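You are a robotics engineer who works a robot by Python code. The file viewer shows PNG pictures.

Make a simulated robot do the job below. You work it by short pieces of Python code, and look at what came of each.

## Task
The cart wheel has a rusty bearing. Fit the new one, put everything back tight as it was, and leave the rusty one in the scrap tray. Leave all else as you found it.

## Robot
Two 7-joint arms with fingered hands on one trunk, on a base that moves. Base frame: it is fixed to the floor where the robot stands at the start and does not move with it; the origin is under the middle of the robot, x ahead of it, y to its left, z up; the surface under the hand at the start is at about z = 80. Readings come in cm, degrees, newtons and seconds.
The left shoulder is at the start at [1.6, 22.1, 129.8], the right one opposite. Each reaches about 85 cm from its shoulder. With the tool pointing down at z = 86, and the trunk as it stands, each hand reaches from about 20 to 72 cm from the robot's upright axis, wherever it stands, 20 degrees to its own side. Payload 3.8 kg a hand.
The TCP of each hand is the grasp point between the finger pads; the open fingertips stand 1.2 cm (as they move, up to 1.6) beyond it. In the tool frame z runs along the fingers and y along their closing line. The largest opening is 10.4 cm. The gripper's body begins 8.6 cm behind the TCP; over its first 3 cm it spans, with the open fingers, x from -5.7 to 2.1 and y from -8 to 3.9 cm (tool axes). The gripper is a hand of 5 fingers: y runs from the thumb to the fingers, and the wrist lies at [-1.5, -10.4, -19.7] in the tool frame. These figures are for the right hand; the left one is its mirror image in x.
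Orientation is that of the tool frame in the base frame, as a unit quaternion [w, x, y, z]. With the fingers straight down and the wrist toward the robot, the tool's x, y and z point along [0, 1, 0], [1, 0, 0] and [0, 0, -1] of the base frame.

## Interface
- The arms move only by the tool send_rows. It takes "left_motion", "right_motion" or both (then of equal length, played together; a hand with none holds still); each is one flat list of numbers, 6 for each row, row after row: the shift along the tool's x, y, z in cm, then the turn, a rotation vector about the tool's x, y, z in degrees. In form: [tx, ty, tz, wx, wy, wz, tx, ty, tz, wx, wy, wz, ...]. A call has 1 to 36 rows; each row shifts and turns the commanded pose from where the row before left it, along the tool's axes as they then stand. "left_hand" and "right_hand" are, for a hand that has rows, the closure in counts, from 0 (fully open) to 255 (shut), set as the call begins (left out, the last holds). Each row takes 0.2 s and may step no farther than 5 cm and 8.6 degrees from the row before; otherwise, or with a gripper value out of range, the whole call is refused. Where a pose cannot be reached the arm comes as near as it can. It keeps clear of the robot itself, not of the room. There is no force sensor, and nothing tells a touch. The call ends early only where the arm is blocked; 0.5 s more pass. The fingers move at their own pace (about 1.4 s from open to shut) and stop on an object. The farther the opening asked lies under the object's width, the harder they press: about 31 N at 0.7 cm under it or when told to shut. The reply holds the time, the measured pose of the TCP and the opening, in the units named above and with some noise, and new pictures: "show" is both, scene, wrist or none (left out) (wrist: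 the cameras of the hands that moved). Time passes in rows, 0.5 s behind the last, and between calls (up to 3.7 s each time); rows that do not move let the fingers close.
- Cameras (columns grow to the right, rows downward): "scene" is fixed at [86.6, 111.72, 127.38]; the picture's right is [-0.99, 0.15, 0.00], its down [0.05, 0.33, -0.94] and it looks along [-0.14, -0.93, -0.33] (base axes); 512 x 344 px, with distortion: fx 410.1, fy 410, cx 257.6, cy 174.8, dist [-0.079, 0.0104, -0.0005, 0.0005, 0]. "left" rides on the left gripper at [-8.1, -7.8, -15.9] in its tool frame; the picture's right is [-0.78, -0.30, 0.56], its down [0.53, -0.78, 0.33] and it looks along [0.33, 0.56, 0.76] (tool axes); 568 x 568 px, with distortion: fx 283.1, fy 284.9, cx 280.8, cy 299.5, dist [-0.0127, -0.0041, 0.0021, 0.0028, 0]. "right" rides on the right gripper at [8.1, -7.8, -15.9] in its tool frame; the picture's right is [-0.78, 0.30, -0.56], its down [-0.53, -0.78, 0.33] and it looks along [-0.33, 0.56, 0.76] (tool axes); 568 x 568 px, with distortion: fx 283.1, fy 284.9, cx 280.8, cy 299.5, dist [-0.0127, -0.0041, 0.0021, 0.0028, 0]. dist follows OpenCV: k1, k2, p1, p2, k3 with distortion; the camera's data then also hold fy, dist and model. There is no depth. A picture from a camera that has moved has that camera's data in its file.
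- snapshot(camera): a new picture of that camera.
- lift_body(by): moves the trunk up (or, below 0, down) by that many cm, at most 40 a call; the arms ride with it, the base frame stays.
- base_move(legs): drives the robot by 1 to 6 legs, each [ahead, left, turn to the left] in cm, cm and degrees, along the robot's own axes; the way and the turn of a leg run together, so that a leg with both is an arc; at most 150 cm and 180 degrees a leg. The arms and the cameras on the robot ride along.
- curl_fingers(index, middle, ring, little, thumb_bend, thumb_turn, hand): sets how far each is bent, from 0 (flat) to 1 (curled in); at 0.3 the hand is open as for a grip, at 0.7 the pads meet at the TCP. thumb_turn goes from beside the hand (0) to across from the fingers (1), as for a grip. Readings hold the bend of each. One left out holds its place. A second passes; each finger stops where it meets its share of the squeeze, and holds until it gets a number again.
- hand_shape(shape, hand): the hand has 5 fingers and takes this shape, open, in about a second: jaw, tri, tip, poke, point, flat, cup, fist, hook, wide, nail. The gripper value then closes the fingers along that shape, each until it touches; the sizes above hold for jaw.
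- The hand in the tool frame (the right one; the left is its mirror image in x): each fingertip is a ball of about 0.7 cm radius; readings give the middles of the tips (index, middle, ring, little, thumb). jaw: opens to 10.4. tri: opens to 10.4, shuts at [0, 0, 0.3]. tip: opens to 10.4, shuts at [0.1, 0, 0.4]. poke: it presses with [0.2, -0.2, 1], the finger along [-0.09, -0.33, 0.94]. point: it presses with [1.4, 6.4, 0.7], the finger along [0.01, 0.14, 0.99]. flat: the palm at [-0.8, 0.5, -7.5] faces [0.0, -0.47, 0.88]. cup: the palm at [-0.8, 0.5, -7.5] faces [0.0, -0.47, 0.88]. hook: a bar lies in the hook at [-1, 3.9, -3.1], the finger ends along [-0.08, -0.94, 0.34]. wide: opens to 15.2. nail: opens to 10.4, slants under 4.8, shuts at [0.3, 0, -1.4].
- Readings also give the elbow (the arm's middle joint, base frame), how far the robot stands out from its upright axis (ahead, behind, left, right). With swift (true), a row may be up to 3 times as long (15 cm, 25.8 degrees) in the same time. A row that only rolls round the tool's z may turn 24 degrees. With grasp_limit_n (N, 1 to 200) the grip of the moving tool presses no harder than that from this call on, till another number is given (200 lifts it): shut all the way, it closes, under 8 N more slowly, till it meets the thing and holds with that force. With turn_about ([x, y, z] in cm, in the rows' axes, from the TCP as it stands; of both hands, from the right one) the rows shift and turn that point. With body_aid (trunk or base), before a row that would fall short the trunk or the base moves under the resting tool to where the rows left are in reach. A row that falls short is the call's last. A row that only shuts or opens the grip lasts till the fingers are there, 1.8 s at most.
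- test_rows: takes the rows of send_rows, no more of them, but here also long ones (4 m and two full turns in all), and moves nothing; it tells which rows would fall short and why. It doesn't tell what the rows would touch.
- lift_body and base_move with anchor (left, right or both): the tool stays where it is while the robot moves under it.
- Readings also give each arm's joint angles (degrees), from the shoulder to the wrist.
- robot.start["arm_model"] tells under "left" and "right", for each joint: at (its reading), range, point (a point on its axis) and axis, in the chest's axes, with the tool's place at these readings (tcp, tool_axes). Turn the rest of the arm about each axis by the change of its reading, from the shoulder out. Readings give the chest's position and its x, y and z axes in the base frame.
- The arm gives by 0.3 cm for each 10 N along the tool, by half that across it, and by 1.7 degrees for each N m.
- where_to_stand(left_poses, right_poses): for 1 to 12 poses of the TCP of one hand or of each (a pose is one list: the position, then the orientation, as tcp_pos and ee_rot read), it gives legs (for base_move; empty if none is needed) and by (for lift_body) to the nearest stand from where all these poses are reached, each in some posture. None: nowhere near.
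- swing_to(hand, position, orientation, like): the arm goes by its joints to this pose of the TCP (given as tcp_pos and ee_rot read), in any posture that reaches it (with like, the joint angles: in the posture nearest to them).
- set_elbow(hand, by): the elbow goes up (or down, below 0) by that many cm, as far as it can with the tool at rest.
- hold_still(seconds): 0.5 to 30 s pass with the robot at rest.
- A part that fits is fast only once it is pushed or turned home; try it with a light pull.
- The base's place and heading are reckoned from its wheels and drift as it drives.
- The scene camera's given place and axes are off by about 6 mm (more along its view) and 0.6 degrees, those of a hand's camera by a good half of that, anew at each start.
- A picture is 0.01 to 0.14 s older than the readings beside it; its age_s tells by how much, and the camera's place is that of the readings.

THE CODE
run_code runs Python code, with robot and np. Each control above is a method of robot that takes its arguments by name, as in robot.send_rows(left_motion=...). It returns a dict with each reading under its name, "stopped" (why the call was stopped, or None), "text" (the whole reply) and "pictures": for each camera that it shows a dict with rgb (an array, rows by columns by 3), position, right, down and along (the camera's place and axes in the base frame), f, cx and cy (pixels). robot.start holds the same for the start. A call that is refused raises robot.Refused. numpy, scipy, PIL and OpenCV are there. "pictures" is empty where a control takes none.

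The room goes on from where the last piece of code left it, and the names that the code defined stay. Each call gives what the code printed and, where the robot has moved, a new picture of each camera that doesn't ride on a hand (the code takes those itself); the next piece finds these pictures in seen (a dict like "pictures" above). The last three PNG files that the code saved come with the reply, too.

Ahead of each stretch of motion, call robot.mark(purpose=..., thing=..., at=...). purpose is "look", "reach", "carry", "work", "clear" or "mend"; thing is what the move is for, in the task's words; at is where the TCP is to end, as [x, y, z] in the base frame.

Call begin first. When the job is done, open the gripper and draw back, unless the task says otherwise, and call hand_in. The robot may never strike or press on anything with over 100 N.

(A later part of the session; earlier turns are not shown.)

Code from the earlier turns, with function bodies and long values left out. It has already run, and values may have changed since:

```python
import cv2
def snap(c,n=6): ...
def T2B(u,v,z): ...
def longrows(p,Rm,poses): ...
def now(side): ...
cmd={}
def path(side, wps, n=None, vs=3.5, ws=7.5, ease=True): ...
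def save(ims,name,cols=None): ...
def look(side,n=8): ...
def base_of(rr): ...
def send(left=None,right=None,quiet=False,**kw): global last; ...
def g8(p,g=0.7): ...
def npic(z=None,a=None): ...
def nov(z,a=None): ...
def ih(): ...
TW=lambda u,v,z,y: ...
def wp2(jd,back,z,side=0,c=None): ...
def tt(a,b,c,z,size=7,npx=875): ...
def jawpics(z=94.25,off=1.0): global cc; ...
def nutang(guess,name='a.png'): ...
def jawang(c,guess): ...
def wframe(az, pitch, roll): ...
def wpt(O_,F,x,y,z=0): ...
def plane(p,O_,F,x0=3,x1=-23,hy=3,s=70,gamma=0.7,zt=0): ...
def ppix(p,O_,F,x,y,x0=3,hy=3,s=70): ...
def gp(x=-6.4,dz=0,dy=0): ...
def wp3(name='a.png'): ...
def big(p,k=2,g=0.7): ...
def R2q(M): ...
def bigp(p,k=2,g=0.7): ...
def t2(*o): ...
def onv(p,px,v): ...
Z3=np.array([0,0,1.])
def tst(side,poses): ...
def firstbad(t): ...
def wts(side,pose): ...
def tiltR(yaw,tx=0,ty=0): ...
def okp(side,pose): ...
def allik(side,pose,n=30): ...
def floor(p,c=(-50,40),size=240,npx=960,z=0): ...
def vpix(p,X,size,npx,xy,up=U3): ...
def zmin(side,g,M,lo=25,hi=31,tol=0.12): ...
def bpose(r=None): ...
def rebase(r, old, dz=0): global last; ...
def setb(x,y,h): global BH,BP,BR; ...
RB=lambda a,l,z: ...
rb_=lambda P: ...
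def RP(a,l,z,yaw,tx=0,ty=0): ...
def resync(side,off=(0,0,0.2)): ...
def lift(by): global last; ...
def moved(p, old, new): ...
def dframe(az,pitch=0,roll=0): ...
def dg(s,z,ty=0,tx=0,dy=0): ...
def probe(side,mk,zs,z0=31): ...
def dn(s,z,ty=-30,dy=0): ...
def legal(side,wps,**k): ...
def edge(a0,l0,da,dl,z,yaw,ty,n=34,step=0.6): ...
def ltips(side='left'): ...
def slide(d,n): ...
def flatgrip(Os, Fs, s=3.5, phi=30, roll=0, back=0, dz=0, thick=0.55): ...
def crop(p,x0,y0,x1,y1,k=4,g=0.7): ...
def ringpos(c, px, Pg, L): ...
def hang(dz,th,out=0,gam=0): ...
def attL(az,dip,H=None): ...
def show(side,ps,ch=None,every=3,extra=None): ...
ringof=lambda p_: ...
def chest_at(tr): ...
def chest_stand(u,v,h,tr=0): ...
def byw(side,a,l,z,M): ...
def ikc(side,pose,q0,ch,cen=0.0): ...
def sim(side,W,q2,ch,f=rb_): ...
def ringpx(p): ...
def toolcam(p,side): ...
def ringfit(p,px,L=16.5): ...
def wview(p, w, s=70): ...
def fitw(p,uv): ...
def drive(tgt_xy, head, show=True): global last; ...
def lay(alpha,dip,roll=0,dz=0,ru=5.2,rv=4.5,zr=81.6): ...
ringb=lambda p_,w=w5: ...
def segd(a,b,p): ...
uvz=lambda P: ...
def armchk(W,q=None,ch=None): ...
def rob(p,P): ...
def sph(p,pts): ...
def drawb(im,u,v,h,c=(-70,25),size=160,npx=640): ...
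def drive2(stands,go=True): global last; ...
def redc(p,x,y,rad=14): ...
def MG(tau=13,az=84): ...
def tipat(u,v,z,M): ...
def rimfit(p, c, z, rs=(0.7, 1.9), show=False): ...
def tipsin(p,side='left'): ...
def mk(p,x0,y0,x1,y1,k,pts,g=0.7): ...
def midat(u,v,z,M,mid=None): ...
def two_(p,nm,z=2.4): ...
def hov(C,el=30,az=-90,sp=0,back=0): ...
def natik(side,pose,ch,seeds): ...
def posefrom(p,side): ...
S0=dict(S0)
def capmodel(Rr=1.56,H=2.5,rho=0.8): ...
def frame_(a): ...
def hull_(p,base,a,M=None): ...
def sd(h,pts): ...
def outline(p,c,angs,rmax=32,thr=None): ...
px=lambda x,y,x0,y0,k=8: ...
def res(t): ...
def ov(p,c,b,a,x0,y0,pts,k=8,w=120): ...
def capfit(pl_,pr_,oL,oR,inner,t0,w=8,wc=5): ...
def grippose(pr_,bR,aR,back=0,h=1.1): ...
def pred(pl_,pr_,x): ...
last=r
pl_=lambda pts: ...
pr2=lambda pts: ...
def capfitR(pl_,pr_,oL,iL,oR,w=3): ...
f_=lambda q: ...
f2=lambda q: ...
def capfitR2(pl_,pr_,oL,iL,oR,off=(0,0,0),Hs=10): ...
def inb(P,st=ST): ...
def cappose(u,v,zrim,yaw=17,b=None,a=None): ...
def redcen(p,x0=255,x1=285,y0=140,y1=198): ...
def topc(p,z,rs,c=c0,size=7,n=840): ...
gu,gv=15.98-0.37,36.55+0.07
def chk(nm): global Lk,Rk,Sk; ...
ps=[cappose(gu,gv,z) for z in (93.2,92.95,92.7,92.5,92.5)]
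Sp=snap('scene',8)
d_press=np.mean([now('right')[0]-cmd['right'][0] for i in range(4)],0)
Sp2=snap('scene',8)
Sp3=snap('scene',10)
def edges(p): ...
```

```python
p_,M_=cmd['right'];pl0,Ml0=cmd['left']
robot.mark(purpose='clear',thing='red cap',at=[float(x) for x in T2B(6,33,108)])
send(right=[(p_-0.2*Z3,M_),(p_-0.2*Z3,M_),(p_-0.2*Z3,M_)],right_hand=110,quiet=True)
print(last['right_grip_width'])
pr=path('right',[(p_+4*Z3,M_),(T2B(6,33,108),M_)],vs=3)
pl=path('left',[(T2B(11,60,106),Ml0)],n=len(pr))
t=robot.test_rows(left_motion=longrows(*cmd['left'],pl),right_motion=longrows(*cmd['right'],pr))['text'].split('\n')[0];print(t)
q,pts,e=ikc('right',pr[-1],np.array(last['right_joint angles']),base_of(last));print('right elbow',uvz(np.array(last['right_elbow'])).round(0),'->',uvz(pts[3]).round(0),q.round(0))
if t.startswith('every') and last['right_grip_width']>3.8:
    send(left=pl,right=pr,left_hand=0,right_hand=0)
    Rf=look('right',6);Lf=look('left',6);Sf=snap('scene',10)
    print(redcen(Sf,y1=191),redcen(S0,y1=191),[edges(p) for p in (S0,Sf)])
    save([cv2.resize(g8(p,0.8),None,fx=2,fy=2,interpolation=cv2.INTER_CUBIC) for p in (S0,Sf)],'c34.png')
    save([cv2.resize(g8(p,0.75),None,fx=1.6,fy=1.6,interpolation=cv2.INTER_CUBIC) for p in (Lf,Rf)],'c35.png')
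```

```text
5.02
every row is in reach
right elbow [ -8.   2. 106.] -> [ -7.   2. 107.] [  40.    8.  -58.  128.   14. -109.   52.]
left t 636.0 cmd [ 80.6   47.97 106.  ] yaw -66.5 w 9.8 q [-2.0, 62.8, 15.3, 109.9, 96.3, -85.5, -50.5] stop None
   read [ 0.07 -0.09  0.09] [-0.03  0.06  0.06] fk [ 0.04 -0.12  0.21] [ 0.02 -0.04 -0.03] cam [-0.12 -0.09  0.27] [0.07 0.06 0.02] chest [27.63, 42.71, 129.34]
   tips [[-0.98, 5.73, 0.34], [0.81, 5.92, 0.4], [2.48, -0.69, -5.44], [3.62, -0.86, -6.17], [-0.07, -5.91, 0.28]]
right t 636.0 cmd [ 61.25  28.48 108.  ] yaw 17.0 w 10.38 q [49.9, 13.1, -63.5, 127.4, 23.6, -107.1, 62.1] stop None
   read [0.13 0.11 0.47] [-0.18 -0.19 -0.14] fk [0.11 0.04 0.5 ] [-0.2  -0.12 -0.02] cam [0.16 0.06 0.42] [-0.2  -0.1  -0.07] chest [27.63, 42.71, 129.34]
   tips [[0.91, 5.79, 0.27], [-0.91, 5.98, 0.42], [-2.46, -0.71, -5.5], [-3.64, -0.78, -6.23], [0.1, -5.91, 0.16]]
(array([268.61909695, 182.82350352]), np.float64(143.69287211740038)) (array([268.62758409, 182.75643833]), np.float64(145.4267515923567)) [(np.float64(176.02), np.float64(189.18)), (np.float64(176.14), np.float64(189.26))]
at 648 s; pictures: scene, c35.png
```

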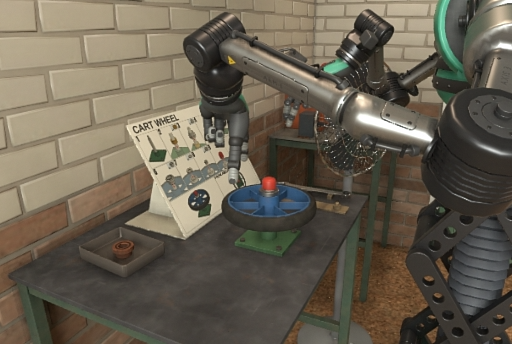

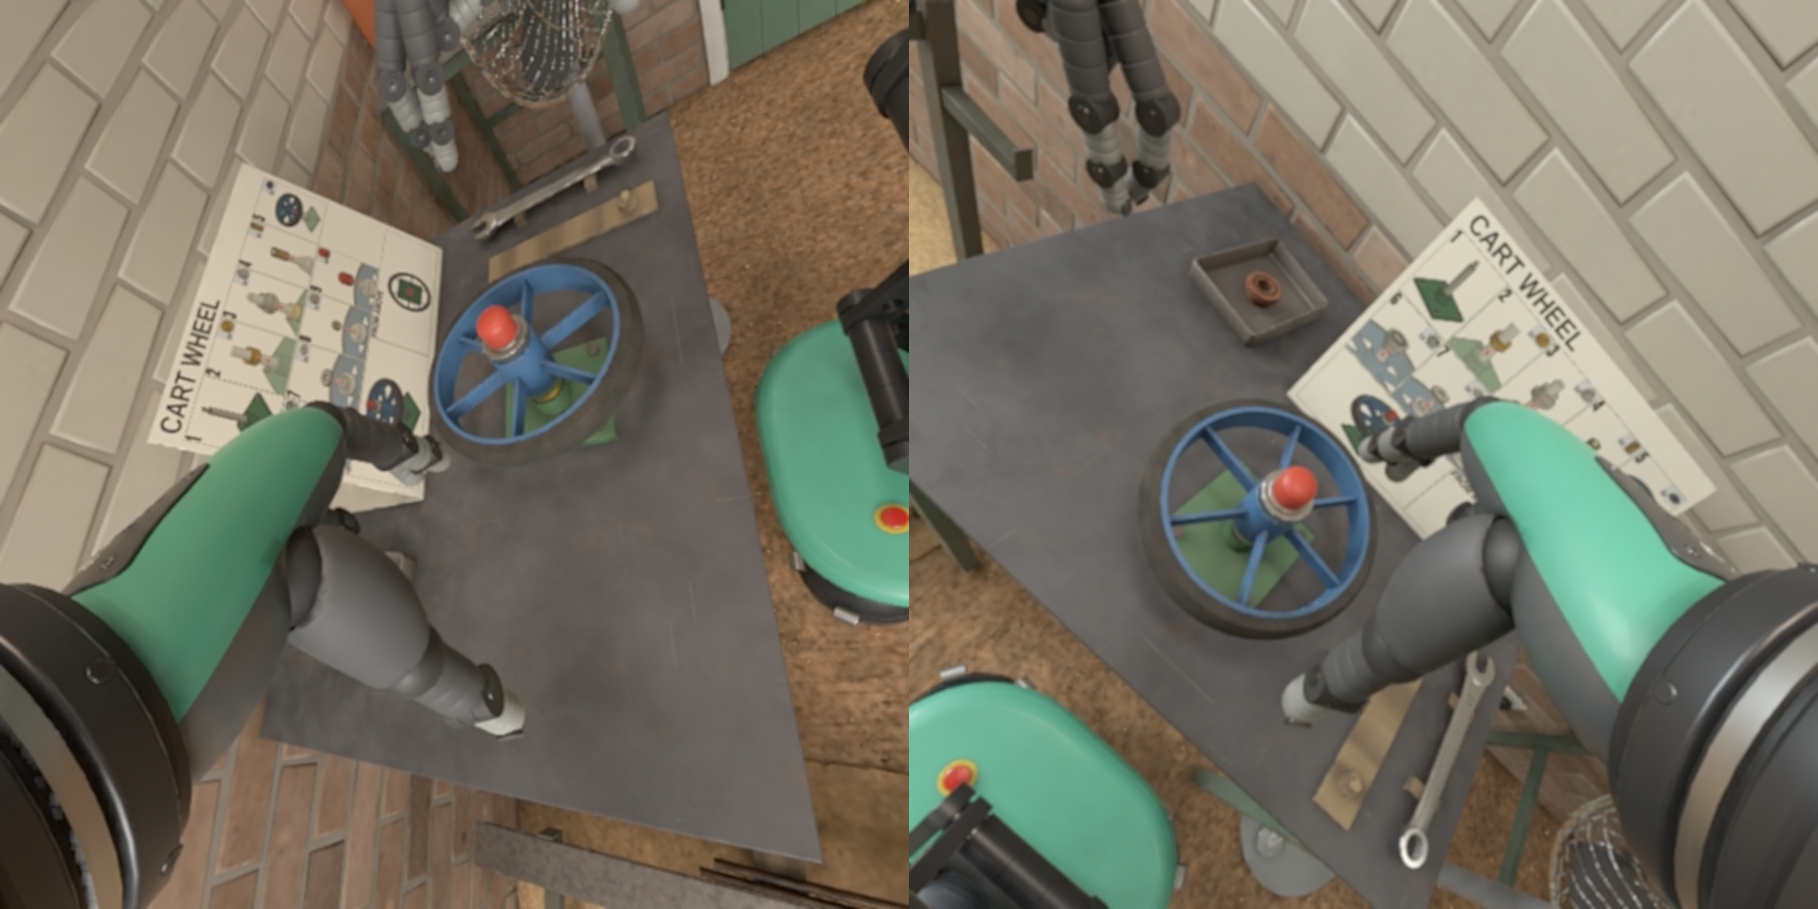

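View /workdir/runs/start0/c34.png

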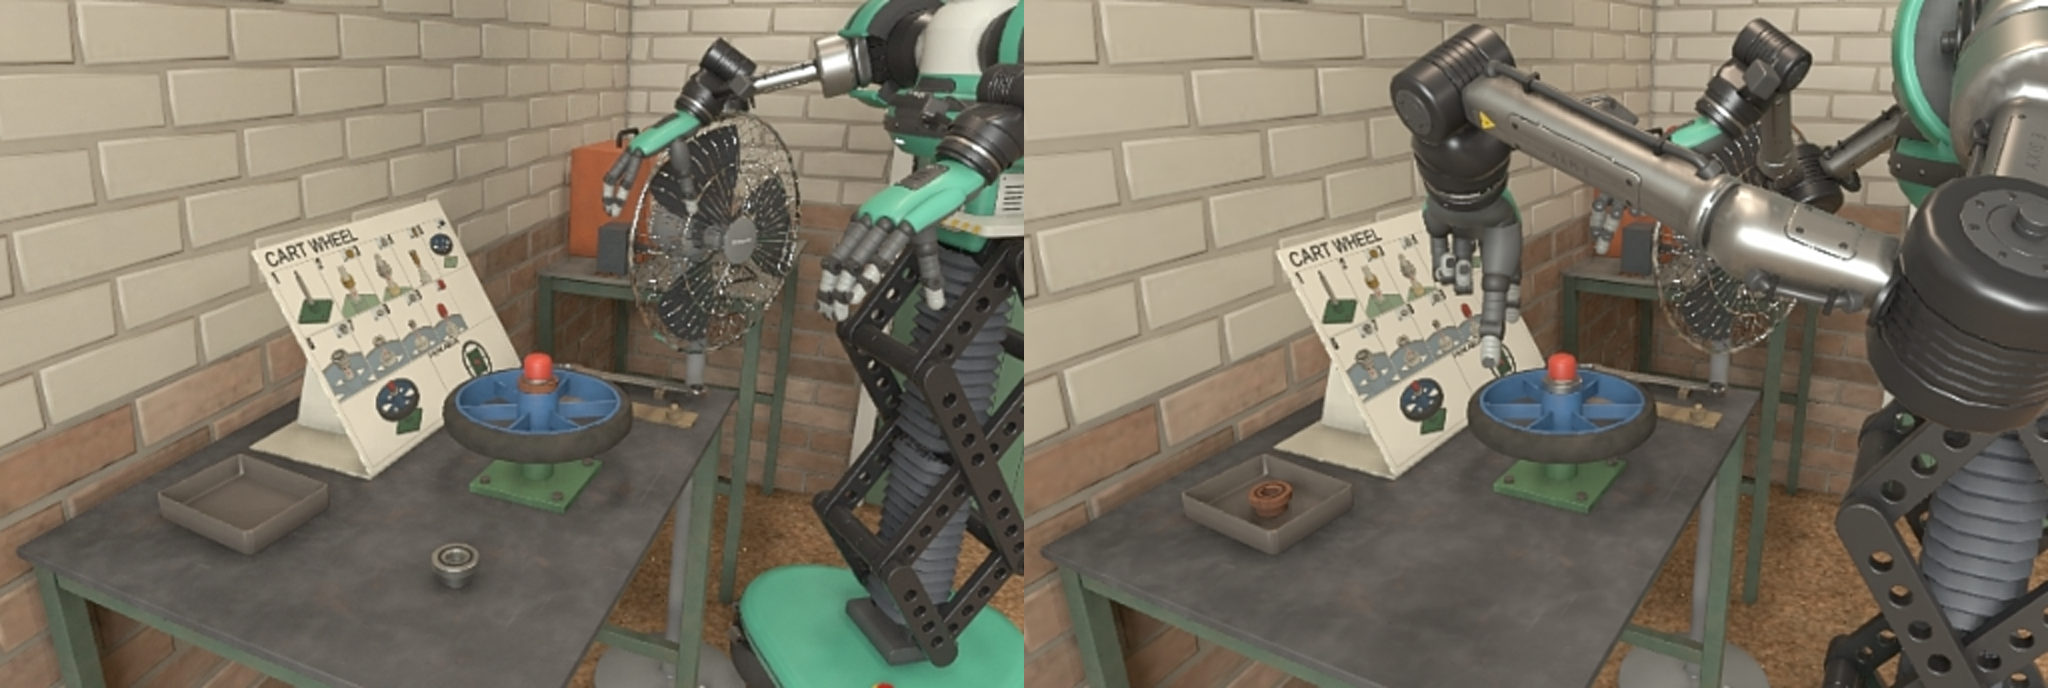

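Request:
hand_in()

```text
Handed in.
```

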